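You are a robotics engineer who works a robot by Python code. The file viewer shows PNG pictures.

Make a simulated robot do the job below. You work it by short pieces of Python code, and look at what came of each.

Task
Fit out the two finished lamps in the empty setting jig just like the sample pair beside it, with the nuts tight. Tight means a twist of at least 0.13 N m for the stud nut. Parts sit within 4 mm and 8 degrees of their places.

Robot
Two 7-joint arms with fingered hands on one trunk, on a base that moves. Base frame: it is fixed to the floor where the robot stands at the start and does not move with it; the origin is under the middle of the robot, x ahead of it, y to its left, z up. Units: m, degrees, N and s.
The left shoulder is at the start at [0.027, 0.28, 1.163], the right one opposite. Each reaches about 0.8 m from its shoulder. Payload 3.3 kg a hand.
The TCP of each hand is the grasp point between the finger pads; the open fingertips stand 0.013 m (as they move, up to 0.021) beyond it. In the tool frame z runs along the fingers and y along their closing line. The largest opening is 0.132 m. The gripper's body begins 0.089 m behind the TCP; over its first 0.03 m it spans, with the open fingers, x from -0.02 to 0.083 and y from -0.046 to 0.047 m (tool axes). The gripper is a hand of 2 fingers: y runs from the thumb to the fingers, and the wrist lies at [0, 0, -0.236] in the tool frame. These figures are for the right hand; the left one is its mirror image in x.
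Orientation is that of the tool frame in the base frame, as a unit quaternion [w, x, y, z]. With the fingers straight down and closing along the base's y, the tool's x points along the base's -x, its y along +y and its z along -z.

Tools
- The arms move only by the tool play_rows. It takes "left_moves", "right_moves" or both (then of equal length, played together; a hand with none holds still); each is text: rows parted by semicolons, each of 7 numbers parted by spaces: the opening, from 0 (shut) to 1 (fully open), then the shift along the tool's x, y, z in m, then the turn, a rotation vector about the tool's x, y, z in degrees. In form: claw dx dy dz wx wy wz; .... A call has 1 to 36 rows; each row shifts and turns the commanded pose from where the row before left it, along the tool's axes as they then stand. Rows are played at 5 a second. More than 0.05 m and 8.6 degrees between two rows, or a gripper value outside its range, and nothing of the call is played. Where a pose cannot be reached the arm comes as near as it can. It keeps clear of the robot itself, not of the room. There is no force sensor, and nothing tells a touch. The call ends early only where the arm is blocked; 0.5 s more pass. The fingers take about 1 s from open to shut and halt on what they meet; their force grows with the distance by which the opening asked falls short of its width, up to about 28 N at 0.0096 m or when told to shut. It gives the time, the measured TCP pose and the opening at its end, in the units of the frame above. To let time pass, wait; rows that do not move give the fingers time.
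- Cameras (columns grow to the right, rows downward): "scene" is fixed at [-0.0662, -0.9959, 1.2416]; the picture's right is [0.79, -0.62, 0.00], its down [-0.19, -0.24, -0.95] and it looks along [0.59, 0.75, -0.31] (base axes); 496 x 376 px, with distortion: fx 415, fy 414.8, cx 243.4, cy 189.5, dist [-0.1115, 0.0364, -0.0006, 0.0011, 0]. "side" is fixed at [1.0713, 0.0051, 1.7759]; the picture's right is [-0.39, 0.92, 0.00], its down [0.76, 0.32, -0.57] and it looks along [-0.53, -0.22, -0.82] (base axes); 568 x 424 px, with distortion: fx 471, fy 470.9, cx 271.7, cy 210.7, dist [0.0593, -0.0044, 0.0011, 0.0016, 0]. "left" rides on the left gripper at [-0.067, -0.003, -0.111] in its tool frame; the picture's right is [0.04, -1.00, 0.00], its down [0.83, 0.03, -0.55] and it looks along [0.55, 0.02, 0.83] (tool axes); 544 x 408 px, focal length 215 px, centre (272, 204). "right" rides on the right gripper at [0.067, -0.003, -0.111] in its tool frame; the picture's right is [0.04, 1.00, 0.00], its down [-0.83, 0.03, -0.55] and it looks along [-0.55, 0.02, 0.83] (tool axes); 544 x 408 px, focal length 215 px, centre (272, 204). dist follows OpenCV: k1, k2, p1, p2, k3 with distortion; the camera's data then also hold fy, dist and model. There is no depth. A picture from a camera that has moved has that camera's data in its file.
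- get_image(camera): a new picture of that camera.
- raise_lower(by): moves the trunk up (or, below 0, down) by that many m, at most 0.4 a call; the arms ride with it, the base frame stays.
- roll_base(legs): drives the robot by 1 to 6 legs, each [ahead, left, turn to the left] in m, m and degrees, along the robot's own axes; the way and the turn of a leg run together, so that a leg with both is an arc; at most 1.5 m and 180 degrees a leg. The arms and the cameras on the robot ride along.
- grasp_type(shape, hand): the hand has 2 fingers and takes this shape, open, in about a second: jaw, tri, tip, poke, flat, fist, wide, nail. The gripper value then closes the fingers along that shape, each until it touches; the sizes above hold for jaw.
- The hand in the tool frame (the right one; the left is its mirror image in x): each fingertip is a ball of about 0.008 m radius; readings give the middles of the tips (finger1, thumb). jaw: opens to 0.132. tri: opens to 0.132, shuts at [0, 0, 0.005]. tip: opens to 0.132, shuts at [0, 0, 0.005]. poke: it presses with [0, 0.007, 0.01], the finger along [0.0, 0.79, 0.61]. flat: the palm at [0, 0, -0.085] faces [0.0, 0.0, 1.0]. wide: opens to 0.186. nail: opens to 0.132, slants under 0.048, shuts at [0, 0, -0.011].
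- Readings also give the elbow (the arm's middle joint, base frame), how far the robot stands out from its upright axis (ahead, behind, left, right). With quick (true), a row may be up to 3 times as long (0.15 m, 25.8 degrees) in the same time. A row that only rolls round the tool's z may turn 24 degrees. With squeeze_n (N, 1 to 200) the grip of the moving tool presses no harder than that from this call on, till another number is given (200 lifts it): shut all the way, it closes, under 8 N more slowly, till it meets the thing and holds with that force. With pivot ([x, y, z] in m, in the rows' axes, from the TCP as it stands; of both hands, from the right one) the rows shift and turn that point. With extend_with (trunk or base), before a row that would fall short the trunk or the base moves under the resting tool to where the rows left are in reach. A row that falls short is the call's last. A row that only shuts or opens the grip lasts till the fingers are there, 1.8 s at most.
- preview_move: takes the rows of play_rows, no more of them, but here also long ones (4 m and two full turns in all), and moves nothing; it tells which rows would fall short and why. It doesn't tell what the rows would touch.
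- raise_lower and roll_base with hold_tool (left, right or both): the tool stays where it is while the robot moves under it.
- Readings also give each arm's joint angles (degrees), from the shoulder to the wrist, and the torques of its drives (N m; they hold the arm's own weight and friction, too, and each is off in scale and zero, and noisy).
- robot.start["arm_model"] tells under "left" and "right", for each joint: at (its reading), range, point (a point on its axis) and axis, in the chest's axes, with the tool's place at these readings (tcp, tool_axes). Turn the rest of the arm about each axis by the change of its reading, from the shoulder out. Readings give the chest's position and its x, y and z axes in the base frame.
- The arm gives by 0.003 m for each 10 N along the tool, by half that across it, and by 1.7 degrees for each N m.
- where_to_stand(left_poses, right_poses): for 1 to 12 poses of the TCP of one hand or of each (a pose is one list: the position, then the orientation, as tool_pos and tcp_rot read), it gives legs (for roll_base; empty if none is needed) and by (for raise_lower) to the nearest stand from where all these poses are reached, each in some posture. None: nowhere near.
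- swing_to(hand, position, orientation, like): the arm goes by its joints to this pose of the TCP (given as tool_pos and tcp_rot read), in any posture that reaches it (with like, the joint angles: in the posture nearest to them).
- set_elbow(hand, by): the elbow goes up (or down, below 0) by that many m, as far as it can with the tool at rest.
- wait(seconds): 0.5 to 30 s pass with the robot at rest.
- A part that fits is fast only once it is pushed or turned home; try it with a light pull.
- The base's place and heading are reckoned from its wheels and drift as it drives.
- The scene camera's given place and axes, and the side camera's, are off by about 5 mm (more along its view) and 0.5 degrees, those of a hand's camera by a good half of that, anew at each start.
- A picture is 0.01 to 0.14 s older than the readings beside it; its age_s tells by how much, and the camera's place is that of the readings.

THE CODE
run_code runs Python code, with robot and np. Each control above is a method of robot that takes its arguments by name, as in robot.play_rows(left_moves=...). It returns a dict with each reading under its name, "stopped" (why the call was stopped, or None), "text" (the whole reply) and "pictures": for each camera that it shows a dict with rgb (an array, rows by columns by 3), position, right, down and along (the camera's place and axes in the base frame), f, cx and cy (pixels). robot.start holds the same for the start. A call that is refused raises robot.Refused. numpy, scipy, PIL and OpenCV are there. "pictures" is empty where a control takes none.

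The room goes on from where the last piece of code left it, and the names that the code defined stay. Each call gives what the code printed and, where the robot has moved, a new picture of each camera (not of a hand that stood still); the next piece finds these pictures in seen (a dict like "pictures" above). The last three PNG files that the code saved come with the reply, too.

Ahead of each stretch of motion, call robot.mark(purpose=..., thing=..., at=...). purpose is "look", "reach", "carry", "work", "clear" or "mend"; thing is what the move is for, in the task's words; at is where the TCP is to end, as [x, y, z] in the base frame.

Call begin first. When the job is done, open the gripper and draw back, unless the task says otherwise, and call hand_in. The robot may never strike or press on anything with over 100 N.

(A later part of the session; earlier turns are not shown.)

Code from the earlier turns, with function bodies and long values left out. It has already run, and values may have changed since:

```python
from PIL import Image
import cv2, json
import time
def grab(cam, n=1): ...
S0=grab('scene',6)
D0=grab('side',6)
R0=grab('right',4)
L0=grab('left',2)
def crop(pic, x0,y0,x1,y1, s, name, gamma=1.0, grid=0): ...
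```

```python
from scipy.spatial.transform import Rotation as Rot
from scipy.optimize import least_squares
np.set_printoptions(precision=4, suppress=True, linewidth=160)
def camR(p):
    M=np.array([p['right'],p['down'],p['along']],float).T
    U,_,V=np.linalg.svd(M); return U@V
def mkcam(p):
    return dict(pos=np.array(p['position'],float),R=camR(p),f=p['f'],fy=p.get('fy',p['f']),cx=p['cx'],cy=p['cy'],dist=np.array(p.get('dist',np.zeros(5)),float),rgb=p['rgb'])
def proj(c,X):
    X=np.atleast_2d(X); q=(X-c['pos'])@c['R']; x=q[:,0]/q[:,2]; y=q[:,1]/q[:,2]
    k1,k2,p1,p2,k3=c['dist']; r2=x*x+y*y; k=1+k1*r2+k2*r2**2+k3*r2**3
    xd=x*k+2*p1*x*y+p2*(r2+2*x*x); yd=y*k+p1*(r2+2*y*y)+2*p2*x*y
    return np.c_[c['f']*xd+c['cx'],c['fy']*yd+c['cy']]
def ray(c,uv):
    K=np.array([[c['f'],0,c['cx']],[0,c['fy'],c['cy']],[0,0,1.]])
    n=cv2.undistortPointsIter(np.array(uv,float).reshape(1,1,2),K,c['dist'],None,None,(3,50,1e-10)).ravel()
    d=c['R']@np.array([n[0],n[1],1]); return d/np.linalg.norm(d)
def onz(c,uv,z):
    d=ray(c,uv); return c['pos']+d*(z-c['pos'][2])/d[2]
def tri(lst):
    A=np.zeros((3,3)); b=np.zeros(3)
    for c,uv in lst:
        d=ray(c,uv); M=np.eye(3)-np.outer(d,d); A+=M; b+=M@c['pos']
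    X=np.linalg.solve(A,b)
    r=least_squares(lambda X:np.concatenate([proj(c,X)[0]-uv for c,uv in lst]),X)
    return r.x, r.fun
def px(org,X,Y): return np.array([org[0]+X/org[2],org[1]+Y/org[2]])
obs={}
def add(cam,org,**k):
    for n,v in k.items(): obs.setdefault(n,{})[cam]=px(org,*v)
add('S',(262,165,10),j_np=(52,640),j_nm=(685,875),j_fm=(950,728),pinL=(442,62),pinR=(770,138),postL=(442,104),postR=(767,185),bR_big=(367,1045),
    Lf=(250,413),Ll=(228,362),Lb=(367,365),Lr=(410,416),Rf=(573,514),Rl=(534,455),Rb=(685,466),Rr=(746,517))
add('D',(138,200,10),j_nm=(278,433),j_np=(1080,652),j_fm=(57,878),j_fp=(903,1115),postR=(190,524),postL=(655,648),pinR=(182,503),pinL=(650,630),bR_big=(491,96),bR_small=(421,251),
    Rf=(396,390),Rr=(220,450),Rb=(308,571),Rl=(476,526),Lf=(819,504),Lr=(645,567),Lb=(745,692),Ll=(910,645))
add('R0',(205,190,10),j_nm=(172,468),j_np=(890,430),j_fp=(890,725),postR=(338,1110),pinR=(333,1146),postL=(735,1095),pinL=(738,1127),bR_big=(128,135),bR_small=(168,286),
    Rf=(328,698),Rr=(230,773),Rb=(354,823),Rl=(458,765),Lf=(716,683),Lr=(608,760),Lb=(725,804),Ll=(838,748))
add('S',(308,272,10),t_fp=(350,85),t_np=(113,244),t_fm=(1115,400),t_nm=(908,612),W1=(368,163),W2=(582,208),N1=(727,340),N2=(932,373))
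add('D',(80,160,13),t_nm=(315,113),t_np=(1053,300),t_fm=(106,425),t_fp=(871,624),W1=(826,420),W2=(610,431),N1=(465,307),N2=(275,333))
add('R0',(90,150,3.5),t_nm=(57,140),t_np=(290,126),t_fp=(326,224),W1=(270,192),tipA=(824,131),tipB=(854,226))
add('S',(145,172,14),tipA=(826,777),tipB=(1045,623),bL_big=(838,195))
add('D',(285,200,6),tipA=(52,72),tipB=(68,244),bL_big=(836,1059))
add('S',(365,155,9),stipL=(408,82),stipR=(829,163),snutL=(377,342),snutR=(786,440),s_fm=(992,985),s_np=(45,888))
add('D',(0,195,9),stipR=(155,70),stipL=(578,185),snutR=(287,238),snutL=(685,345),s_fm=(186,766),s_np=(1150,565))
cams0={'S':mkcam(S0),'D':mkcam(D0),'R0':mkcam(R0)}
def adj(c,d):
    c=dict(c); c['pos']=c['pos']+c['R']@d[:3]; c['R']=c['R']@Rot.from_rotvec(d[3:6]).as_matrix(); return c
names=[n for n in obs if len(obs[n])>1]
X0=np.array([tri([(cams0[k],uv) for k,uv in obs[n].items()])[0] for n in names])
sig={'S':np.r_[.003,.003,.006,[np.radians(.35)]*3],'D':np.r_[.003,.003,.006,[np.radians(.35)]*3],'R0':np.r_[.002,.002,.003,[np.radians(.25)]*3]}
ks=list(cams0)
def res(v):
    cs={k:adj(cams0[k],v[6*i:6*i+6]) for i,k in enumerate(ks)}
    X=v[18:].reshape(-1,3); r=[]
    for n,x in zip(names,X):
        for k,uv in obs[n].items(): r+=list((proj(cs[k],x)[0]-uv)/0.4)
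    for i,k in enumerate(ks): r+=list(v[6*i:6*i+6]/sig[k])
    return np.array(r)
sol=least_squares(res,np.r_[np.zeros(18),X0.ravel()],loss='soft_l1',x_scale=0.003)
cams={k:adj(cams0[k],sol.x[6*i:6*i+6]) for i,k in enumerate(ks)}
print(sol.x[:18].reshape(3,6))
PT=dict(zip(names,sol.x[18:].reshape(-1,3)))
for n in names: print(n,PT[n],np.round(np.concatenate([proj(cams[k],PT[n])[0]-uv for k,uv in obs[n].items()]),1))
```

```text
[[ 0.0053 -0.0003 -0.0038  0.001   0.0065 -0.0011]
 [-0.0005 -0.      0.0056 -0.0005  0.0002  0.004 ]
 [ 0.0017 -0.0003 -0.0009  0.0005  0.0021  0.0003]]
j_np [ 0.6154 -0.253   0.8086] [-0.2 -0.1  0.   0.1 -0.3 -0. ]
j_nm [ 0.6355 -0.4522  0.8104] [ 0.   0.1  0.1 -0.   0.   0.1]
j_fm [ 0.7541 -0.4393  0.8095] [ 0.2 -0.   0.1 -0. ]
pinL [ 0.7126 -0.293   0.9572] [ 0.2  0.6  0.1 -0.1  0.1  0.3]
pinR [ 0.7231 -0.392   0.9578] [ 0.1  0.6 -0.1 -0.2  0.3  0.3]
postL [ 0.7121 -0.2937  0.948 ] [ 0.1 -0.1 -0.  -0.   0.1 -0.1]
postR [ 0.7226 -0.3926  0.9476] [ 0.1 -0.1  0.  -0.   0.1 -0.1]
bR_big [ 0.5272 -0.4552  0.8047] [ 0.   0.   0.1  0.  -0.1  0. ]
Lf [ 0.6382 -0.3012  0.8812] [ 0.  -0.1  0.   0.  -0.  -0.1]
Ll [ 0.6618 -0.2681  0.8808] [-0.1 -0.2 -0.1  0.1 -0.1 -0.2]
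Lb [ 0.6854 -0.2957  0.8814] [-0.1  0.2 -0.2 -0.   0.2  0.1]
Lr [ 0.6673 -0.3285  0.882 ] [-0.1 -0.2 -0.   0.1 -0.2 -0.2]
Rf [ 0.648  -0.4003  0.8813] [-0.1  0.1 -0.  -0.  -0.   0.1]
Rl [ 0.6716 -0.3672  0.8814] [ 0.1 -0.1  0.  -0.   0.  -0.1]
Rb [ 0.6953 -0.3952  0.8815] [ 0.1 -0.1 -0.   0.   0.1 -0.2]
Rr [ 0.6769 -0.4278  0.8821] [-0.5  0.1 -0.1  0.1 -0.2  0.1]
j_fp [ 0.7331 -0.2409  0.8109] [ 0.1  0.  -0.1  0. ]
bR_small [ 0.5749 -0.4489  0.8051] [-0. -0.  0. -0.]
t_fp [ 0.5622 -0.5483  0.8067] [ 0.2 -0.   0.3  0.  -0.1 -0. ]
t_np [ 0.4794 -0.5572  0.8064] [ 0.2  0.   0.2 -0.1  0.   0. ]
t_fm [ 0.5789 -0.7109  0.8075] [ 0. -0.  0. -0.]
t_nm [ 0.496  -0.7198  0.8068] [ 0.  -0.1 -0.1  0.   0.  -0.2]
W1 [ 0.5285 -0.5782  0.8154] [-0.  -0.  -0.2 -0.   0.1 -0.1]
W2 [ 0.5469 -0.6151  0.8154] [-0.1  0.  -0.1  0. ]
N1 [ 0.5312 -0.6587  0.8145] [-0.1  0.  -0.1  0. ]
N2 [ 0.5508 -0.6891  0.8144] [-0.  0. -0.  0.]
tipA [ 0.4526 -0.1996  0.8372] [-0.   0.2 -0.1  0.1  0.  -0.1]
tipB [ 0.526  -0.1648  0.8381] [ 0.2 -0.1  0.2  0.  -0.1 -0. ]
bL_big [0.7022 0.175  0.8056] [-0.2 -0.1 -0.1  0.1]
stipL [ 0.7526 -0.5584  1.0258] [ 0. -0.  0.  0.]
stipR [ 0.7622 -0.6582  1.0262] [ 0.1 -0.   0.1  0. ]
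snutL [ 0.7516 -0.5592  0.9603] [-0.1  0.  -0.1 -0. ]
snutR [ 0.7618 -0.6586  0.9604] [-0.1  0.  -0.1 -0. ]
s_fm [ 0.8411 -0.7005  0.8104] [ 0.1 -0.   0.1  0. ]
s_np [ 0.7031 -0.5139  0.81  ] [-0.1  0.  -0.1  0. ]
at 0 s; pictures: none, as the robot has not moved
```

```python
ZT=0.803
for uv in [(26,124),(330,195),(496,235),(494,400)]: print('table',onz(cams['D'],uv,ZT))
for uv in [(88,206),(375,374)]: print('table S',onz(cams['S'],uv,ZT))
AM=robot.start['arm_model']
def fk(hand,q,full=False):
    m=AM[hand]; R=np.eye(3); t=np.zeros(3); pts=[]; axs=[]
    for i in range(7):
        a=np.array(m['axis'][i]); a=a/np.linalg.norm(a); p=np.array(m['point'][i])
        pts.append(R@p+t); axs.append(R@a)
        Ri=Rot.from_rotvec(a*np.radians(q[i]-m['at'][i])).as_matrix()
        t=R@(p-Ri@p)+t; R=R@Ri
    T=np.array(m['tool_axes']).T
    if full: return R@np.array(m['tcp'])+t, R@T, np.array(pts), np.array(axs)
    return R@np.array(m['tcp'])+t, R@T
for h in ['left','right']:
    p,R,pts,axs=fk(h,np.zeros(7),True); print(h,p,'\n',R,'\n',pts,'\n',axs)
crop(R0,70,160,460,408,3,'a.png',0.6,20)
crop(S0,0,0,250,376,3.5,'b.png',0.7,20)
crop(D0,200,0,568,240,3.5,'c.png',0.7,20)
```

```text
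table [ 0.4396 -1.017   0.803 ]
table [ 0.345  -0.1404  0.803 ]
table [0.3067 0.2607 0.803 ]
table [0.6916 0.3055 0.803 ]
table S [0.3032 0.2311 0.803 ]
table S [ 0.3878 -0.7485  0.803 ]
left [ 0.0191  0.2809 -0.7959] 
 [[ 0.      1.      0.0026]
 [ 1.     -0.0001 -0.0016]
 [-0.0016  0.0026 -1.    ]] 
 [[ 0.017   0.2162  0.0005]
 [ 0.017   0.2822  0.0004]
 [ 0.0172  0.282  -0.087 ]
 [ 0.0461  0.2818 -0.2907]
 [ 0.0183  0.2814 -0.4888]
 [ 0.0185  0.2814 -0.5596]
 [ 0.0186  0.2813 -0.6145]] 
 [[-0.0001 -1.      0.0017]
 [ 1.     -0.0001  0.0026]
 [-0.0027  0.0016  1.    ]
 [-0.0002 -1.      0.0017]
 [ 1.     -0.0001  0.0026]
 [-0.0001 -1.      0.0016]
 [-0.0026  0.0016  1.    ]]
right [ 0.019  -0.2795 -0.7951] 
 [[ 0.0001  1.      0.0026]
 [ 1.     -0.0001 -0.0017]
 [-0.0017  0.0026 -1.    ]] 
 [[ 0.017  -0.2122  0.0012]
 [ 0.0169 -0.2782  0.0013]
 [ 0.0172 -0.2784 -0.0861]
 [ 0.0459 -0.2787 -0.2899]
 [ 0.0181 -0.279  -0.488 ]
 [ 0.0183 -0.2791 -0.5588]
 [ 0.0186 -0.2792 -0.6137]] 
 [[-0.0001 -1.      0.0017]
 [-1.      0.0001 -0.0025]
 [ 0.0025 -0.0017 -1.    ]
 [-0.0002 -1.      0.0017]
 [-1.      0.0001 -0.0025]
 [-0.0001 -1.      0.0017]
 [ 0.0026 -0.0017 -1.    ]]
at 0 s; pictures: a.png, b.png, c.png
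```

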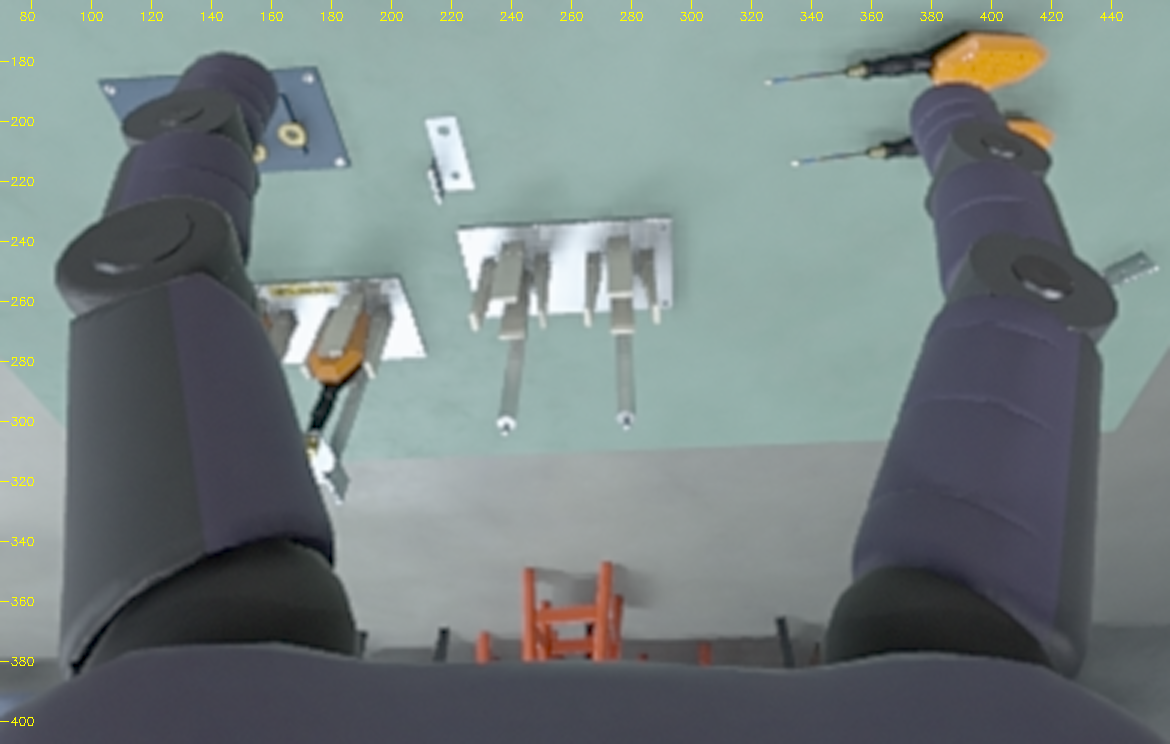

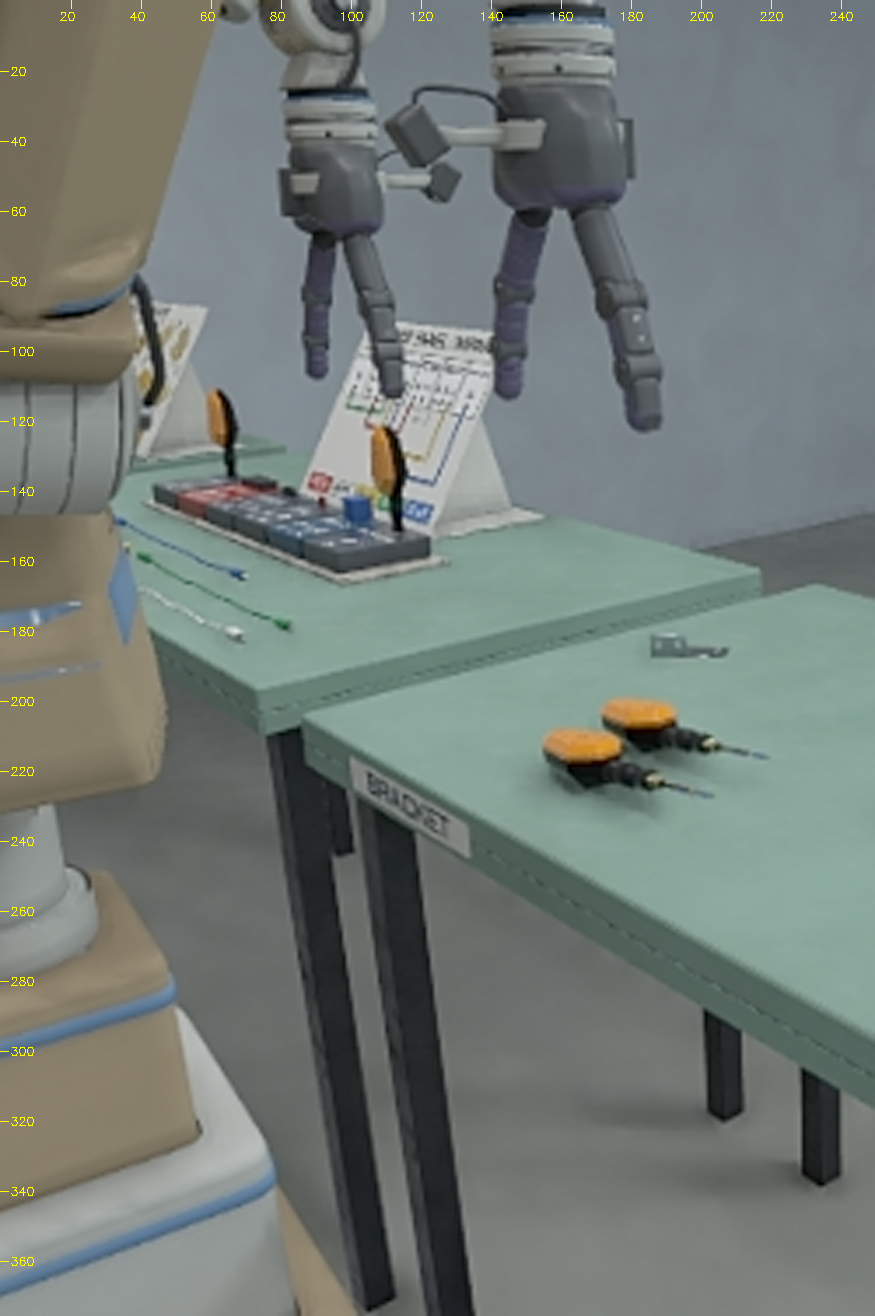

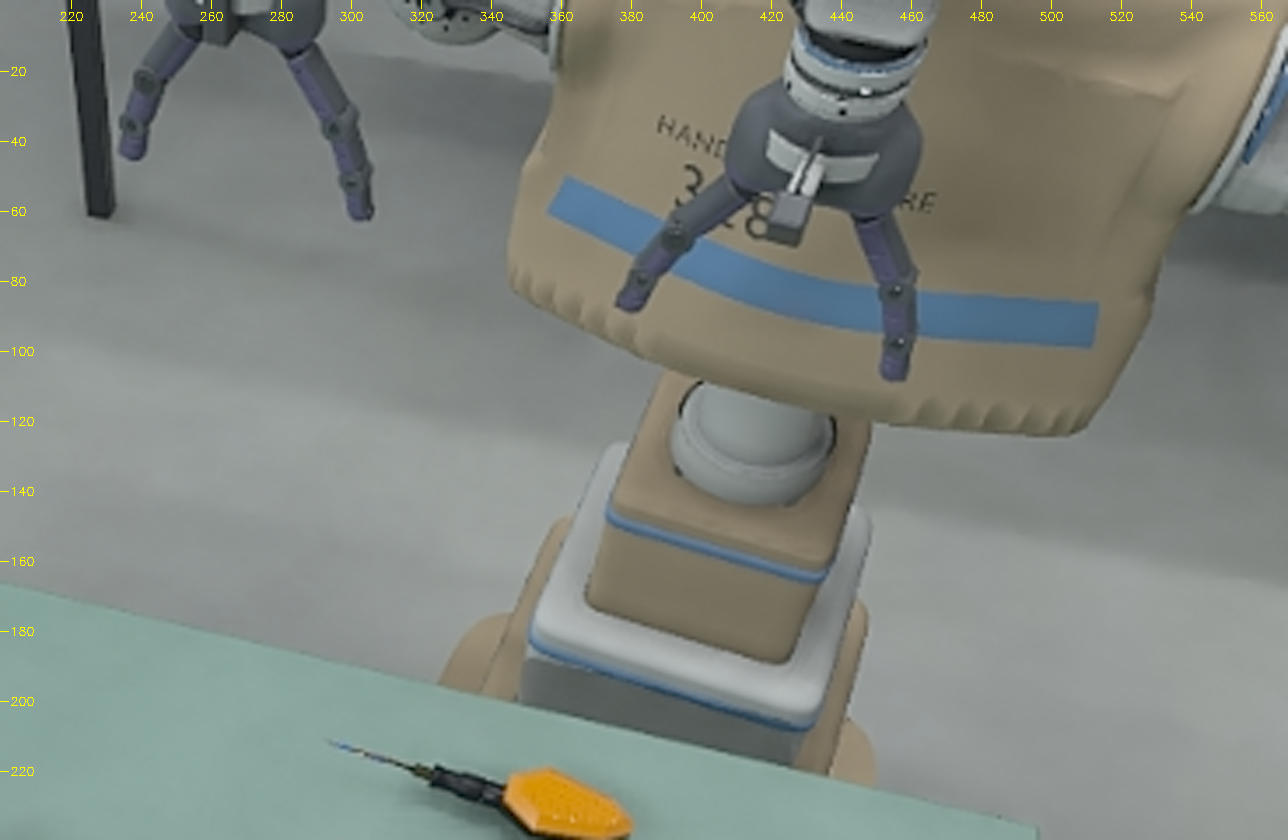

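```python
D=cams['D'];S=cams['S'];R0c=cams['R0']
o=(285,200,6)
big=onz(D,px(o,836,1059),0.8055); small=onz(D,px(o,959,1003),0.8055)
e1=(small-big)/np.linalg.norm(small-big); e2=np.cross([0,0,1],e1)
print('bL',big,small,np.linalg.norm(small-big),np.degrees(np.arctan2(e1[1],e1[0])))
for q in [(783,1040),(827,1111),(1021,1021),(978,950)]:
    p=onz(D,px(o,*q),0.8055)-big; print(round(p@e1,4),round(p@e2,4))
os_=(145,172,14)
for qd,qs in [((893,968),(710,135)),((993,928),(575,130))]:
    X,r=tri([(D,px(o,*qd)),(S,px(os_,*qs))]); p=X-big; print('flange',X,round(p@e1,4),round(p@e2,4),r)
b=PT['bR_big']; f1=PT['bR_small']-b; f1[2]=0; f1/=np.linalg.norm(f1); f2=np.cross([0,0,1],f1)
for qd,qs,qr in [((387,122),(487,937),(84,268)),((327,243),(588,898),(116,380))]:
    X,r=tri([(D,px((138,200,10),*qd)),(S,px((262,165,10),*qs)),(R0c,px((205,190,10),*qr))]); p=X-b; print('flangeR',X,round(p@f1,4),round(p@f2,4),r)
# trunk front
print('belly',tri([(S,px((0,0,3.5),160,770)),(D,px((200,0,3.5),520,280))]))
print('belly2',tri([(S,px((0,0,3.5),165,715)),(D,px((200,0,3.5),700,375))]))
crop(R0,320,162,430,222,11,'a.png',0.7,10)
crop(D0,288,205,395,278,11,'b.png',0.6,10)
crop(L0,230,0,340,30,11,'c.png',0.6,10)
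print([robot.get_image(camera='side')['right_joint torques'] for i in range(5)])
```

```text
bL [0.702  0.1751 0.8055] [0.6677 0.2086 0.8055] 0.04788635420139046 135.67066953955555
-0.0126 0.0117
-0.0121 -0.0128
0.0632 -0.0125
0.0641 0.0123
flange [0.6722 0.1832 0.8242] 0.0269 0.015 [ 0.1841 -0.1341  0.37    0.159 ]
flange [0.6469 0.2101 0.8248] 0.0638 0.0135 [-0.1095  0.0849 -0.2221 -0.1029]
flangeR [ 0.5545 -0.4645  0.8255] 0.0259 -0.0128 [ 0.4569 -0.1809  0.3828  0.1296  0.0221  0.1428]
flangeR [ 0.591  -0.4612  0.8233] 0.0625 -0.0144 [ 0.2844  0.2102  0.2965 -0.3912 -0.231  -0.4718]
belly (array([ 0.088 , -0.1967,  0.9488]), array([-1.4778, -1.1749, -1.5208,  1.9595]))
belly2 (array([ 0.1225, -0.0498,  0.9337]), array([-2.3675, -1.9771, -1.9698,  2.6914]))
Traceback (most recent call last):
  File "code7", line 21, in <module>
    print([robot.get_image(camera='side')['right_joint torques'] for i in range(5)])
           ~~~~~~~~~~~~~~~~~~~~~~~~~~~~~~^^^^^^^^^^^^^^^^^^^^^^^
KeyError: 'right_joint torques'
at 0 s; pictures: a.png, b.png, c.png
```

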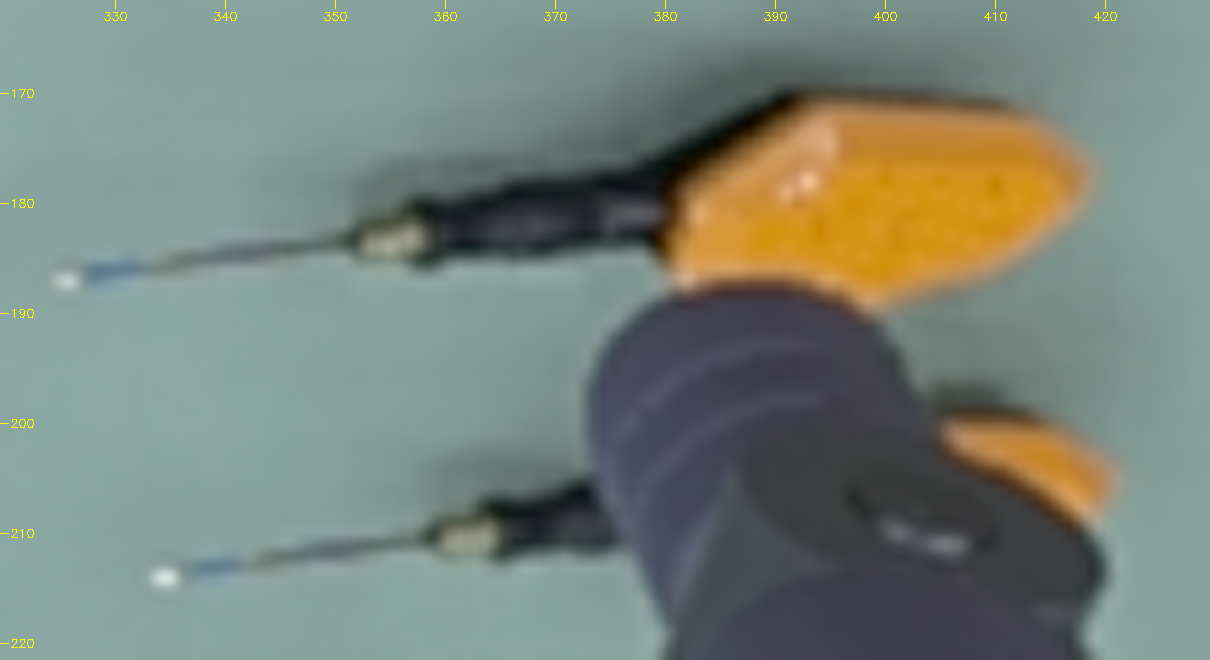

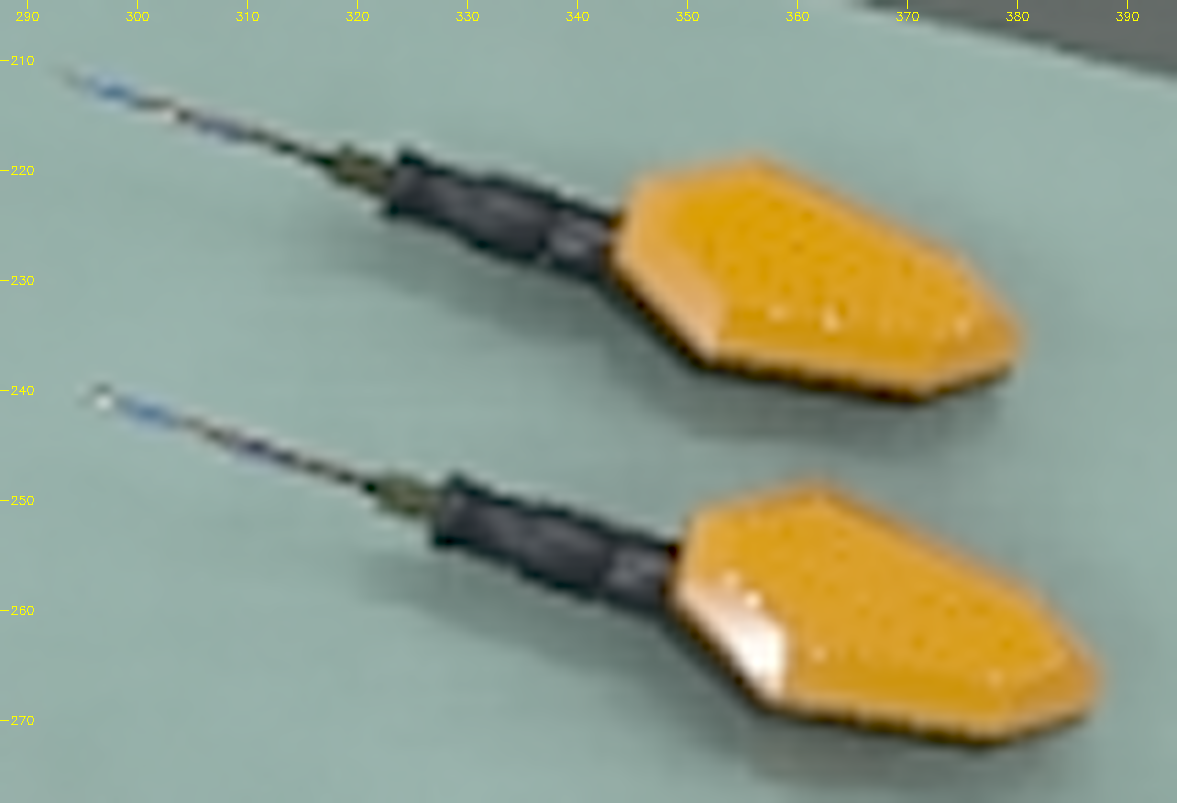

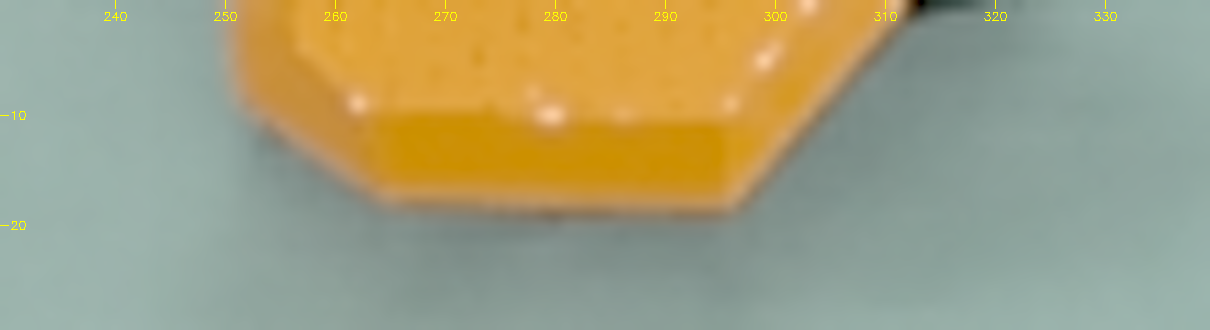

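```python
oR=(320,162,11); oD=(288,205,11); oS=(145,172,14)
LA={}
for n,qr,qd,qs in [('tip',(52,282),(60,74),(828,777)),('studend',(355,243),(328,161),(620,716)),('sh',(422,234),(393,184),(572,712)),('neck',(665,213),(612,248),None),
                   ('wide_near',(805,100),(760,155),(240,638)),('wide_far',(872,312),(708,358),None),('htip',(1095,178),(1024,342),None),('c_near',(1035,112),(957,256),(165,600))]:
    l=[(R0c,px(oR,*qr)),(D,px(oD,*qd))]+([(S,px(oS,*qs))] if qs else [])
    LA[n],r=tri(l); print('A',n,LA[n],r.round(1))
LB={}
for n,qr,qd,qs in [('tip',(150,579),(88,394),(1047,623)),('studend',(432,541),(375,488),(842,573)),('sh',(492,532),(440,510),(797,568)),('htip',(1120,478),(1102,685),None),('wide_near',None,(818,480),(478,503))]:
    l=([(R0c,px(oR,*qr))] if qr else [])+[(D,px(oD,*qd))]+([(S,px(oS,*qs))] if qs else [])
    LB[n],r=tri(l); print('B',n,LB[n],r.round(1))
for L in (LA,LB):
    u=L['tip']-L['sh']; print(np.linalg.norm(u),u/np.linalg.norm(u),np.linalg.norm(L['htip']-L['sh']), (L['sh']-L['htip'])/np.linalg.norm(L['htip']-L['sh']))
print(robot.get_image(camera='side').keys())
```

```text
A tip [ 0.4525 -0.2008  0.8377] [ 0.2  0.  -0.2 -0.1  0.   0.1]
A studend [ 0.4461 -0.1388  0.8304] [-0.5  0.5  0.4 -0.1 -0.4  0.2]
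A sh [ 0.4446 -0.1242  0.8273] [-0.5  0.3  0.4 -0.  -0.3  0. ]
A neck [ 0.4391 -0.0743  0.8246] [-0.8  0.2  0.9 -0.2]
A wide_near [ 0.4102 -0.055   0.8293] [ 0.2  0.1 -0.8  0.5 -0.9 -0.2]
A wide_far [ 0.4577 -0.0382  0.8358] [-4.7  1.3  5.3 -1.6]
A htip [0.4277 0.0131 0.8238] [-0.6  0.1  0.7 -0.3]
A c_near [ 0.4146 -0.0065  0.8234] [-1.3  0.5  0.1  0.6 -2.2 -0.9]
B tip [ 0.5264 -0.1654  0.838 ] [ 0.3 -0.1 -0.1 -0.1  0.3  0.1]
B studend [ 0.5201 -0.1025  0.8304] [-0.3  0.3  0.3 -0.1 -0.2  0.1]
B sh [ 0.5185 -0.0885  0.8279] [-0.4  0.2  0.3 -0.  -0.2 -0. ]
B htip [0.5015 0.0497 0.8239] [-0.9  0.2  0.9 -0.3]
B wide_near [ 0.4842 -0.0194  0.8302] [-0.5  0.4 -0.7 -0.3]
0.077695597341655 [ 0.1025 -0.9858  0.1328] 0.13833156995708423 [ 0.1218 -0.9922  0.0253]
0.07796209077821407 [ 0.1011 -0.9865  0.1287] 0.13927458611390622 [ 0.1224 -0.9921  0.0289]
dict_keys(['stopped', 'text', 'taken', 'pictures'])
at 0 s; pictures: none, as the robot has not moved
```

```python
def Rz(d): return Rot.from_euler('z',d,degrees=True).as_matrix()
def unit(v): v=np.array(v,float); return v/np.linalg.norm(v)
def quat(R): q=Rot.from_matrix(R).as_quat(); return [q[3],q[0],q[1],q[2]]
def q2R(q): return Rot.from_quat([q[1],q[2],q[3],q[0]]).as_matrix()
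def frame(x,z):
    z=unit(z); x=unit(np.array(x,float)-z*(np.array(x,float)@z)); return np.c_[x,np.cross(z,x),z]
def down(xdeg): return frame([np.cos(np.radians(xdeg)),np.sin(np.radians(xdeg)),0],[0,0,-1])
CH0=np.array(robot.start['chest position'])-np.array([0.0002,0.0032,0]); CR0=np.array(robot.start['chest axes']).T
def chest_at(x,y,h,dz=0): return Rz(h)@CH0+np.array([x,y,dz]), Rz(h)@CR0
def ik(hand,ch,p,R,q0,w=0.002,qref=None):
    c,CR=ch; pl=CR.T@(p-c); Rl=CR.T@R
    rg=np.array(AM[hand]['range']); 
    qref=np.array(q0 if qref is None else qref,float)
    def f(q):
        a,B=fk(hand,q); return np.r_[(a-pl)*100,Rot.from_matrix(B@Rl.T).as_rotvec()*30,(q-qref)*w]
    s=least_squares(f,np.clip(q0,rg[:,0]+1.1,rg[:,1]-1.1),bounds=(rg[:,0]+1,rg[:,1]-1),x_scale=30,max_nfev=60)
    return s.x,np.linalg.norm(s.fun[:6])
def elbow(hand,ch,q): return ch[0]+ch[1]@fk(hand,q,True)[2][3]
JY=6.05; ex=Rz(JY)[:,0]; ey=Rz(JY)[:,1]; ez=np.array([0,0,1.])
def J(x,y,z=0): return ex*x+ey*y+ez*z
studL=np.array([0.6646,-0.2985,0.9478]); studR=np.array([0.675,-0.3974,0.9478])
uL=unit([0.102,-0.986,0.131]); nL=unit(ez-uL*uL[2])
def lampgrip(sh,u,n,a=50,d=0.030):
    a=np.radians(a); z=-(np.cos(a)*n+np.sin(a)*u); x=np.sin(a)*n-np.cos(a)*u
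    return sh-u*d, frame(x,z)
bLg=big+e1*0.034+e2*0.0135; bLg[2]=0.821
bRg=b+f1*0.034-f2*0.0135; bRg[2]=0.821
posesA={'right':[('pickA',*lampgrip(LA['sh'],uL,nL)),('pickB',*lampgrip(LB['sh'],uL,nL)),('setR',*lampgrip(studR,ez,-ex)),('setRup',*lampgrip(studR+ez*0.09,ez,-ex)),('setL',*lampgrip(studL,ez,-ex))],
 'left':[('bL',bLg,down(135.7)),('bLset',studL+ex*0.034+ey*0.0135+ez*0.018,down(JY)),('bLup',studL+ex*0.034+ey*0.0135+ez*0.11,down(JY))]}
posesB={'right':[('bR',bRg,down(187.5)),('bRup',studR+ex*0.034-ey*0.0135+ez*0.11,down(JY+180)),('W1',PT['W1'],down(JY+180)),('N2',PT['N2'],down(JY+180)),('nutLup',studL+ez*0.1,down(JY+180)),('nutL',studL+ez*0.01,down(JY+180)),('nutR',studR+ez*0.01,down(JY+180))]}
def test(ch,poses,qs={'right':[50,20,0,50,0,-70,0],'left':[50,20,0,50,0,-70,0]}):
    for h in poses:
        for n,p,R in poses[h]:
            best=None
            for q7 in (-120,0,120):
                q0=np.array(qs[h],float); q0[6]=q7
                q,e=ik(h,ch,p,R,q0)
                if best is None or e<best[1]-0.02: best=(q,e)
            print(h,n,best[0].round(0),round(best[1],2),elbow(h,ch,best[0]).round(2))
t0=time.time()
p=J(0.12,-0.28); test(chest_at(p[0],p[1],JY-15),posesA)
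p=J(0.14,-0.32); test(chest_at(p[0],p[1],JY+12),posesB)
print(time.time()-t0)
L0c=mkcam(L0)
for uv,uv2 in [((216,97),(448,215)),((325,97),(325,195))]: print(tri([(L0c,np.array(uv,float)),(D,np.array(uv2,float))]))
```

```text
right pickA [ 46. -22. -50.  62. -74. -36. 123.] 0.0 [ 0.35 -0.45  0.99]
right pickB [  78.  -22. -100.   52.  -38.   13.  153.] 2.8 [ 0.4  -0.46  1.09]
right setR [ 40.  -8. -37.  94.  19. -93. -84.] 0.0 [ 0.33 -0.53  0.95]
right setRup [  51.  -11.  -32.   96.   14. -106.  -82.] 0.0 [ 0.37 -0.52  0.99]
right setL [ 46. -16. -52.  83.  27. -91. -76.] 0.0 [ 0.35 -0.48  0.98]
left bL [  60.   27.  -11.   34.   83. -114.  -45.] 0.01 [0.47 0.09 1.05]
left bLset [  83.  -22.   -6.   26.    7. -108.  -59.] 0.01 [ 0.47 -0.15  1.15]
left bLup [ 100.  -22.    3.   12.    0. -109.  -53.] 0.74 [ 0.46 -0.14  1.23]
right bR [  -0.    0.   -2.  126.   -0. -114.  -77.] 7.76 [ 0.3  -0.56  0.87]
right bRup [ 103.   -7.  -16.    3.   48. -114. -120.] 6.53 [ 0.54 -0.44  1.24]
right W1 [   6.   57.  -54.  143.   83. -114.  -93.] 6.52 [ 0.39 -0.78  0.99]
right N2 [   0.   -2.   43.  126.   -0. -114. -121.] 7.28 [ 0.3  -0.57  0.87]
right nutLup [ 102.  -22.  -15.    3.   52. -114. -109.] 5.41 [ 0.5  -0.37  1.24]
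right nutL [120. -22. 146.  51.  75.  48. 171.] 2.32 [ 0.5  -0.4   1.27]
right nutR [  89.    2.   24.    3.  -83. -114.    3.] 7.31 [ 0.57 -0.49  1.17]
6.423944711685181
(array([0.2886, 0.1183, 0.7778]), array([-10.8722,   4.7902, -14.1665,   1.0002]))
(array([ 0.2718, -0.151 ,  0.6881]), array([5.5503, 1.3846, 5.735 , 3.984 ]))
at 0 s; pictures: none, as the robot has not moved
```

```python
o=(200,0,3.5)
for n,a,bb in [('tan top',(610,500),(825,570)),('tan bot',(585,605),(790,665)),('white top',(530,630),(815,715)),('belly',(512,280),(1085,432)),('stripe',(548,212),(1092,347)),('base rear',(500,615),(855,720))]:
    s=least_squares(lambda v:np.r_[proj(D,[v[0],-v[1],v[2]])[0]-px(o,*a),proj(D,[v[0],v[1],v[2]])[0]-px(o,*bb)],[0.1,0.1,0.6]); print(n,s.x,s.fun.round(1))
def rodr(a,t):
    K=np.array([[0,-a[2],a[1]],[a[2],0,-a[0]],[-a[1],a[0],0]]); return np.eye(3)+np.sin(t)*K+(1-np.cos(t))*K@K
MD={h:dict(ax=np.array([unit(a) for a in AM[h]['axis']]),pt=np.array(AM[h]['point']),at=np.array(AM[h]['at']),rg=np.array(AM[h]['range']),tcp=np.array(AM[h]['tcp']),T=np.array(AM[h]['tool_axes']).T) for h in AM}
# vectorised FK / IK
def fkv(hand,Q):
    m=MD[hand]; N=len(Q); R=np.tile(np.eye(3),(N,1,1)); t=np.zeros((N,3)); pts=np.zeros((N,7,3)); axs=np.zeros((N,7,3))
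    for i in range(7):
        a=m['ax'][i]; p=m['pt'][i]; K=np.array([[0,-a[2],a[1]],[a[2],0,-a[0]],[-a[1],a[0],0]])
        pts[:,i]=R@p+t; axs[:,i]=R@a
        th=np.radians(Q[:,i]-m['at'][i])[:,None,None]
        Ri=np.eye(3)+np.sin(th)*K+(1-np.cos(th))*(K@K)
        t=np.einsum('nij,nj->ni',R,p-Ri@p)+t; R=R@Ri
    return R@m['tcp']+t,R@m['T'],pts,axs
def ikv(hand,Pl,Rl,Q,it=60,margin=3,lo2=-12):
    rg=MD[hand]['rg'].copy()+np.array([margin,-margin]); rg[1,0]=max(rg[1,0],lo2); rg[3,0]=max(rg[3,0],15)
    Q=np.clip(Q.astype(float),rg[:,0],rg[:,1])
    for k in range(it):
        p,R,pts,axs=fkv(hand,Q)
        e=np.c_[Pl-p,0.3*Rot.from_matrix(Rl@R.transpose(0,2,1)).as_rotvec()]
        Jm=np.concatenate([np.cross(axs,p[:,None]-pts),0.3*axs],2).transpose(0,2,1)
        def step(Jm): return np.einsum('nji,nj->ni',Jm,np.linalg.solve(Jm@Jm.transpose(0,2,1)+2e-4*np.eye(6),e[...,None])[...,0])
        dq=step(Jm); blk=((Q<=rg[:,0]+1e-6)&(dq<0))|((Q>=rg[:,1]-1e-6)&(dq>0))
        dq=np.degrees(step(Jm*(~blk)[:,None,:])); dq*=np.minimum(1,15/np.maximum(np.abs(dq).max(1),1e-9))[:,None]
        Q=np.clip(Q+dq,rg[:,0],rg[:,1])
    return Q,np.linalg.norm(e,axis=1)
import itertools
def search(poses,stands,margin=8):
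    out={}
    for h in poses:
        seeds=np.array([[40,20,0,50,0,-80,-60],[40,20,0,50,0,-80,80],[40,50,-50,60,50,-80,-60],[40,50,50,60,-50,-80,60]])
        for n,p,R in poses[h]:
            chs=[chest_at(*J(s[0],s[1])[:2],JY+s[2],s[3]) for s in stands]
            Pl=np.array([CR.T@(p-c) for c,CR in chs]); Rl=np.array([CR.T@R for c,CR in chs])
            k=len(seeds); Q,e=ikv(h,np.repeat(Pl,k,0),np.repeat(Rl,k,0),np.tile(seeds,(len(stands),1)),it=35,margin=margin)
            e=e.reshape(-1,k); i=e.argmin(1); out[n]=(e.min(1),Q.reshape(-1,k,7)[np.arange(len(stands)),i])
    return out
t0=time.time()
standsB=list(itertools.product([0.12,0.16],[-0.2,-0.26,-0.32,-0.38],[0,10,20],[0.1,0.15,0.2,0.25,0.3]))
oB=search(posesB,standsB)
tot=np.max([v[0] for v in oB.values()],0)
for i in np.argsort(tot)[:25]: print(standsB[i],tot[i].round(4))
print(time.time()-t0)
```

```text
tan top [0.2673 0.0725 0.9435] [-0.3  1.1  0.3 -1.1]
tan bot [-7.0387  0.7484 -7.6696] [ 0.1 -0.3 -0.1  0.3]
white top [0.1258 0.1251 0.6204] [ 0.1 -0.5 -0.1  0.4]
belly [-47175.9936   9778.2183 -39426.4061] [-0.2  0.7  0.1 -0.7]
stripe [-0.3001  0.2555  0.7205] [-0.1  0.3  0.1 -0.3]
base rear [-0.2716  0.2201  0.1472] [ 0.2 -0.7 -0.2  0.6]
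(0.12, -0.26, 10, 0.3) 0.0
(0.12, -0.32, 10, 0.3) 0.0
(0.12, -0.2, 0, 0.25) 0.0004
(0.12, -0.2, 10, 0.3) 0.0017
(0.16, -0.2, 0, 0.3) 0.0019
(0.12, -0.38, 20, 0.3) 0.0063
(0.12, -0.2, 0, 0.2) 0.0068
(0.16, -0.26, 0, 0.3) 0.0102
(0.16, -0.32, 10, 0.3) 0.0103
(0.12, -0.2, 0, 0.15) 0.0137
(0.12, -0.32, 20, 0.3) 0.0164
(0.16, -0.26, 10, 0.3) 0.017
(0.12, -0.32, 10, 0.25) 0.0184
(0.12, -0.26, 0, 0.3) 0.0187
(0.12, -0.2, 0, 0.3) 0.0207
(0.16, -0.2, 10, 0.3) 0.0207
(0.12, -0.26, 20, 0.3) 0.0215
(0.16, -0.26, 0, 0.25) 0.0223
(0.12, -0.26, 10, 0.25) 0.0243
(0.12, -0.26, 0, 0.25) 0.025
(0.12, -0.2, 20, 0.3) 0.0253
(0.16, -0.38, 20, 0.3) 0.0265
(0.16, -0.2, 0, 0.25) 0.0295
(0.12, -0.38, 10, 0.3) 0.0316
(0.16, -0.38, 10, 0.3) 0.0323
3.306925058364868
at 0 s; pictures: none, as the robot has not moved
```

```python
for n,qs,qd in [('tan stripe',(172,990),(610,512)),('tan bot',(198,1135),(587,605)),('white stripe',(272,1172),(532,642)),('belly',(155,780),(512,280)),('chest stripe',(128,580),(550,205))]:
    print(n,tri([(S,px((0,0,3.5),*qs)),(D,px((200,0,3.5),*qd))]))
ch=chest_at(0,0,0,0)
for yy in [0.1,-0.05,-0.15,-0.28,-0.45]:
    print('y',yy,' rows: TCP z minus raise; cols x from 0.2 to 0.6')
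    xs=np.arange(0.2,0.601,0.025); zs=np.arange(0.95,0.44,-0.05)
    G=np.array([[x,yy,z] for z in zs for x in xs])
    seeds=np.array([[40,20,0,50,0,-80,-60],[40,50,-50,60,50,-80,-60],[10,80,-80,60,70,-80,0],[40,50,50,60,-50,-80,60]]); k=len(seeds)
    Pl=(G-ch[0])@ch[1]; Rl=np.tile(ch[1].T@down(180),(len(G),1,1))
    Q,e=ikv('right',np.repeat(Pl,k,0),np.repeat(Rl,k,0),np.tile(seeds,(len(G),1)),it=60,margin=3)
    e=e.reshape(-1,k).min(1).reshape(len(zs),len(xs))
    for z,row in zip(zs,e): print(round(z,2),' '.join('#' if v<0.001 else ('+' if v<0.01 else '.') for v in row))
```

```text
tan stripe (array([ 0.0952, -0.0872,  0.7543]), array([-0.4763, -0.3133, -0.4781,  0.5178]))
tan bot (array([ 0.0959, -0.0851,  0.6381]), array([ 0.0216,  0.0125,  0.0228, -0.022 ]))
white stripe (array([ 0.1329, -0.1199,  0.6123]), array([ 0.1363,  0.0715,  0.1487, -0.1308]))
belly (array([ 0.084 , -0.2028,  0.9453]), array([-1.1278, -0.8915, -1.1769,  1.508 ]))
chest stripe (array([ 0.0969, -0.1758,  1.044 ]), array([ 2.6132,  2.4907,  2.3678, -3.6891]))
y 0.1  rows: TCP z minus raise; cols x from 0.2 to 0.6
0.95 . . . . . . . . . . . . . . . . .
0.9 . . . . . . . . . . . . . . . . .
0.85 . . . . . . . . . . . . . . . . .
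0.8 . . . . . . . . . . . . . . . . .
0.75 . . . . . . . . . . . . . . . . .
0.7 . . . . . . . . . . . . . . . . .
0.65 . . . . . . . . . . . . . . . . .
0.6 . . . . . . . . . . . . . . . . .
0.55 . . . . . . . . . . . . . . . . .
0.5 . . . . . . . . . . . . . . . . .
0.45 . . . . . . . . . . . . . . . . .
y -0.05  rows: TCP z minus raise; cols x from 0.2 to 0.6
0.95 . . . . . . . . . . . . . . . . .
0.9 . . . . . . . . . . . . . . . . .
0.85 . . . . . . . . . . . . . . . . .
0.8 . . . . . . . . . . . . . . . . .
0.75 . . . . . . + # + . . . . . . . .
0.7 # # # # # # # + + + . . . . . . .
0.65 # # # # # # # # # + . . . . . . .
0.6 # # # # # # # # + . . . . . . . .
0.55 # # # # # # + . . . . . . . . . .
0.5 # # # # + . . . . . . . . . . . .
0.45 + + . . . . . . . . . . . . . . .
y -0.15  rows: TCP z minus raise; cols x from 0.2 to 0.6
0.95 . . . . . . . . . . . . . + # + .
0.9 . . . . . . . . . . . . . . # + .
0.85 . . . . . . . . . . . . . # # + .
0.8 . . . . . . . . . . . + # # # . .
0.75 . . . . . . . . + # # # # # + . .
0.7 # # # # # # # # # # # # # # . . .
0.65 # # # # # # # # # # # # # . . . .
0.6 # # # # # # # # # # # + . . . . .
0.55 # # # # # # # # # # . . . . . . .
0.5 # # # # # # # + . . . . . . . . .
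0.45 # # # # + . . . . . . . . . . . .
y -0.28  rows: TCP z minus raise; cols x from 0.2 to 0.6
0.95 . . . . . . . . . . . . . . # # +
0.9 . . . . . . . . . . . . . + # # +
0.85 . . . . . . . . . . . . . # # # .
0.8 . . . . . . . . . . . . # # # # .
0.75 . . . . . . . . . + # # # # # . .
0.7 # # # # # # # # # # # # # # + . .
0.65 # # # # # # # # # # # # # + . . .
0.6 # # # # # # # # # # # # + . . . .
0.55 # # # # # # # # # # + . . . . . .
0.5 # # # # # # # # + . . . . . . . .
0.45 # # # # # # . . . . . . . . . . .
y -0.45  rows: TCP z minus raise; cols x from 0.2 to 0.6
0.95 # # # # # # # . . . . . . # # + .
0.9 # # # # # # # . . . . . + # # + .
0.85 # # # # # # # # # . # # # # # . .
0.8 # # # # # # # # # # # # # # # . .
0.75 # # # # # # # # # # # # # # . . .
0.7 # # # # # # # # # # # # # + . . .
0.65 # # # # # # # # # # # # + . . . .
0.6 # # # # # # # # # # # . . . . . .
0.55 # # # # # # # # # + . . . . . . .
0.5 # # # # # # # . . . . . . . . . .
0.45 # # # # + . . . . . . . . . . . .
at 0 s; pictures: none, as the robot has not moved
```

```python
def mir(R): return R@np.diag([-1,-1,1])
def lg(hand,*a,**k):
    p,R=lampgrip(*a,**k); return (p,R) if hand=='right' else (p,mir(R))
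def mkA(a,L): return {'left':[('pick',*lg('left',L['sh'],uL,nL,a)),('pickup',*lg('left',L['sh']+ez*0.1,uL,nL,a)),('setL',*lg('left',studL,ez,-ex,a)),('setLup',*lg('left',studL+ez*0.09,ez,-ex,a)),
   ('bL',bLg,down(135.7)),('bLlift',bLg+ez*0.1,down(135.7)),('bLset',studL+ex*0.034+ey*0.0135+ez*0.018,down(JY)),('bLup',studL+ex*0.034+ey*0.0135+ez*0.105,down(JY))]}
def mkB(a,L): return {'right':[('pick',*lg('right',L['sh'],uL,nL,a)),('setR',*lg('right',studR,ez,-ex,a)),('setRup',*lg('right',studR+ez*0.09,ez,-ex,a)),('bR',bRg,down(187.5)),('bRup',studR+ex*0.034-ey*0.0135+ez*0.105,down(JY+180)),('bRset',studR+ex*0.034-ey*0.0135+ez*0.018,down(JY+180)),
   ('W1',PT['W1'],down(JY+180)),('N2',PT['N2'],down(JY+180)),('nutLup',studL+ez*0.095,down(JY+180)),('nutRup',studR+ez*0.095,down(JY+180)),('nutL',studL+ez*0.01,down(JY+180)),('nutR',studR+ez*0.01,down(JY+180))]}
t0=time.time()
stA=list(itertools.product([0.12,0.15],[-0.14,-0.2,-0.26,-0.32],[-25,-35,-45,-55],[0.2,0.25,0.3]))
for a,L,nm in [(50,LA,'A'),(50,LB,'B'),(35,LB,'B')]:
    oA=search(mkA(a,L),stA); tot=np.max([v[0] for v in oA.values()],0); print(a,nm)
    for i in np.argsort(tot)[:8]: print(stA[i],tot[i].round(4),[n for n in oA if oA[n][0][i]>0.001])
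stB=list(itertools.product([0.12,0.15],[-0.14,-0.2,-0.26,-0.32],[-8,0,8,16],[0.2,0.25,0.3]))
for a,L,nm in [(50,LA,'A'),(50,LB,'B'),(35,LA,'A')]:
    oB=search(mkB(a,L),stB); tot=np.max([v[0] for v in oB.values()],0); print(a,nm)
    for i in np.argsort(tot)[:8]: print(stB[i],tot[i].round(4),[n for n in oB if oB[n][0][i]>0.001])
print(time.time()-t0)
```

```text
50 A
(0.15, -0.14, -45, 0.3) 0.0136 ['pick', 'pickup']
(0.15, -0.2, -35, 0.3) 0.021 ['pick', 'pickup']
(0.12, -0.2, -35, 0.3) 0.0256 ['pick', 'pickup', 'bL', 'bLset']
(0.15, -0.26, -25, 0.3) 0.0261 ['pickup', 'bL']
(0.12, -0.14, -45, 0.3) 0.0287 ['pick', 'pickup', 'bLset']
(0.12, -0.14, -55, 0.3) 0.0307 ['pickup']
(0.15, -0.14, -55, 0.3) 0.0334 ['pickup', 'bLup']
(0.12, -0.26, -25, 0.3) 0.0362 ['pick', 'pickup', 'bL', 'bLset']
50 B
(0.15, -0.14, -45, 0.3) 0.0121 ['pick', 'pickup']
(0.15, -0.2, -35, 0.3) 0.0145 ['pick', 'pickup']
(0.12, -0.2, -35, 0.3) 0.0145 ['pick', 'pickup', 'bL', 'bLset']
(0.12, -0.14, -45, 0.3) 0.0166 ['pick', 'pickup', 'bLset']
(0.15, -0.14, -35, 0.25) 0.0236 ['pick', 'pickup', 'setL', 'bLset']
(0.15, -0.2, -25, 0.25) 0.0271 ['pickup', 'setL', 'bLset', 'bLup']
(0.12, -0.14, -35, 0.25) 0.0274 ['pick', 'pickup', 'setL', 'bLset', 'bLup']
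(0.15, -0.26, -25, 0.3) 0.0293 ['pick', 'pickup', 'bL']
35 B
(0.15, -0.26, -35, 0.3) 0.0129 ['pickup', 'bLup']
(0.12, -0.2, -35, 0.3) 0.0134 ['pickup', 'setL', 'bL', 'bLset']
(0.12, -0.26, -45, 0.3) 0.0159 ['pickup', 'bL', 'bLup']
(0.15, -0.26, -25, 0.3) 0.016 ['pickup', 'setL', 'bL']
(0.12, -0.26, -35, 0.3) 0.017 ['pickup', 'bL']
(0.12, -0.2, -45, 0.3) 0.0174 ['pickup']
(0.12, -0.2, -55, 0.3) 0.0195 ['pickup', 'bLup']
(0.15, -0.2, -35, 0.3) 0.0196 ['pickup', 'setL']
50 A
(0.12, -0.2, 8, 0.3) 0.0049 ['N2']
(0.12, -0.2, 0, 0.25) 0.0079 ['nutRup']
(0.15, -0.2, 0, 0.3) 0.0082 ['pick', 'N2']
(0.15, -0.26, 8, 0.3) 0.0116 ['pick', 'bRup', 'nutRup']
(0.12, -0.26, 8, 0.3) 0.0131 ['pick']
(0.15, -0.2, 8, 0.3) 0.0145 ['bRup', 'nutLup', 'nutRup']
(0.12, -0.14, 0, 0.2) 0.0158 ['nutLup', 'nutRup']
(0.12, -0.26, 16, 0.3) 0.0162 ['bRup', 'nutLup', 'nutRup']
50 B
(0.15, -0.14, -8, 0.2) 0.0129 ['pick', 'nutLup', 'nutRup']
(0.12, -0.14, 0, 0.2) 0.0158 ['nutLup', 'nutRup']
(0.12, -0.2, 0, 0.2) 0.0171 ['nutLup', 'nutRup']
(0.12, -0.14, 0, 0.25) 0.0173 ['pick', 'N2', 'nutLup']
(0.15, -0.14, 8, 0.3) 0.0194 ['pick', 'bRup', 'N2', 'nutLup', 'nutRup']
(0.12, -0.14, -8, 0.2) 0.0207 ['pick', 'bRset', 'N2']
(0.12, -0.14, 16, 0.3) 0.0223 ['bRup', 'N2', 'nutLup', 'nutRup']
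(0.15, -0.14, -8, 0.25) 0.0262 ['pick', 'bRset', 'N2']
35 A
(0.12, -0.2, 8, 0.3) 0.0049 ['N2']
(0.15, -0.2, 0, 0.3) 0.0065 ['pick', 'N2']
(0.12, -0.2, 0, 0.25) 0.0079 ['nutRup']
(0.15, -0.26, 8, 0.3) 0.0116 ['pick', 'bRup', 'nutRup']
(0.15, -0.14, -8, 0.2) 0.0129 ['nutLup', 'nutRup']
(0.15, -0.2, 8, 0.3) 0.0145 ['bRup', 'nutLup', 'nutRup']
(0.12, -0.14, -8, 0.2) 0.0146 ['bRset', 'N2']
(0.12, -0.14, 0, 0.2) 0.0158 ['nutLup', 'nutRup']
18.728407382965088
at 0 s; pictures: none, as the robot has not moved
```

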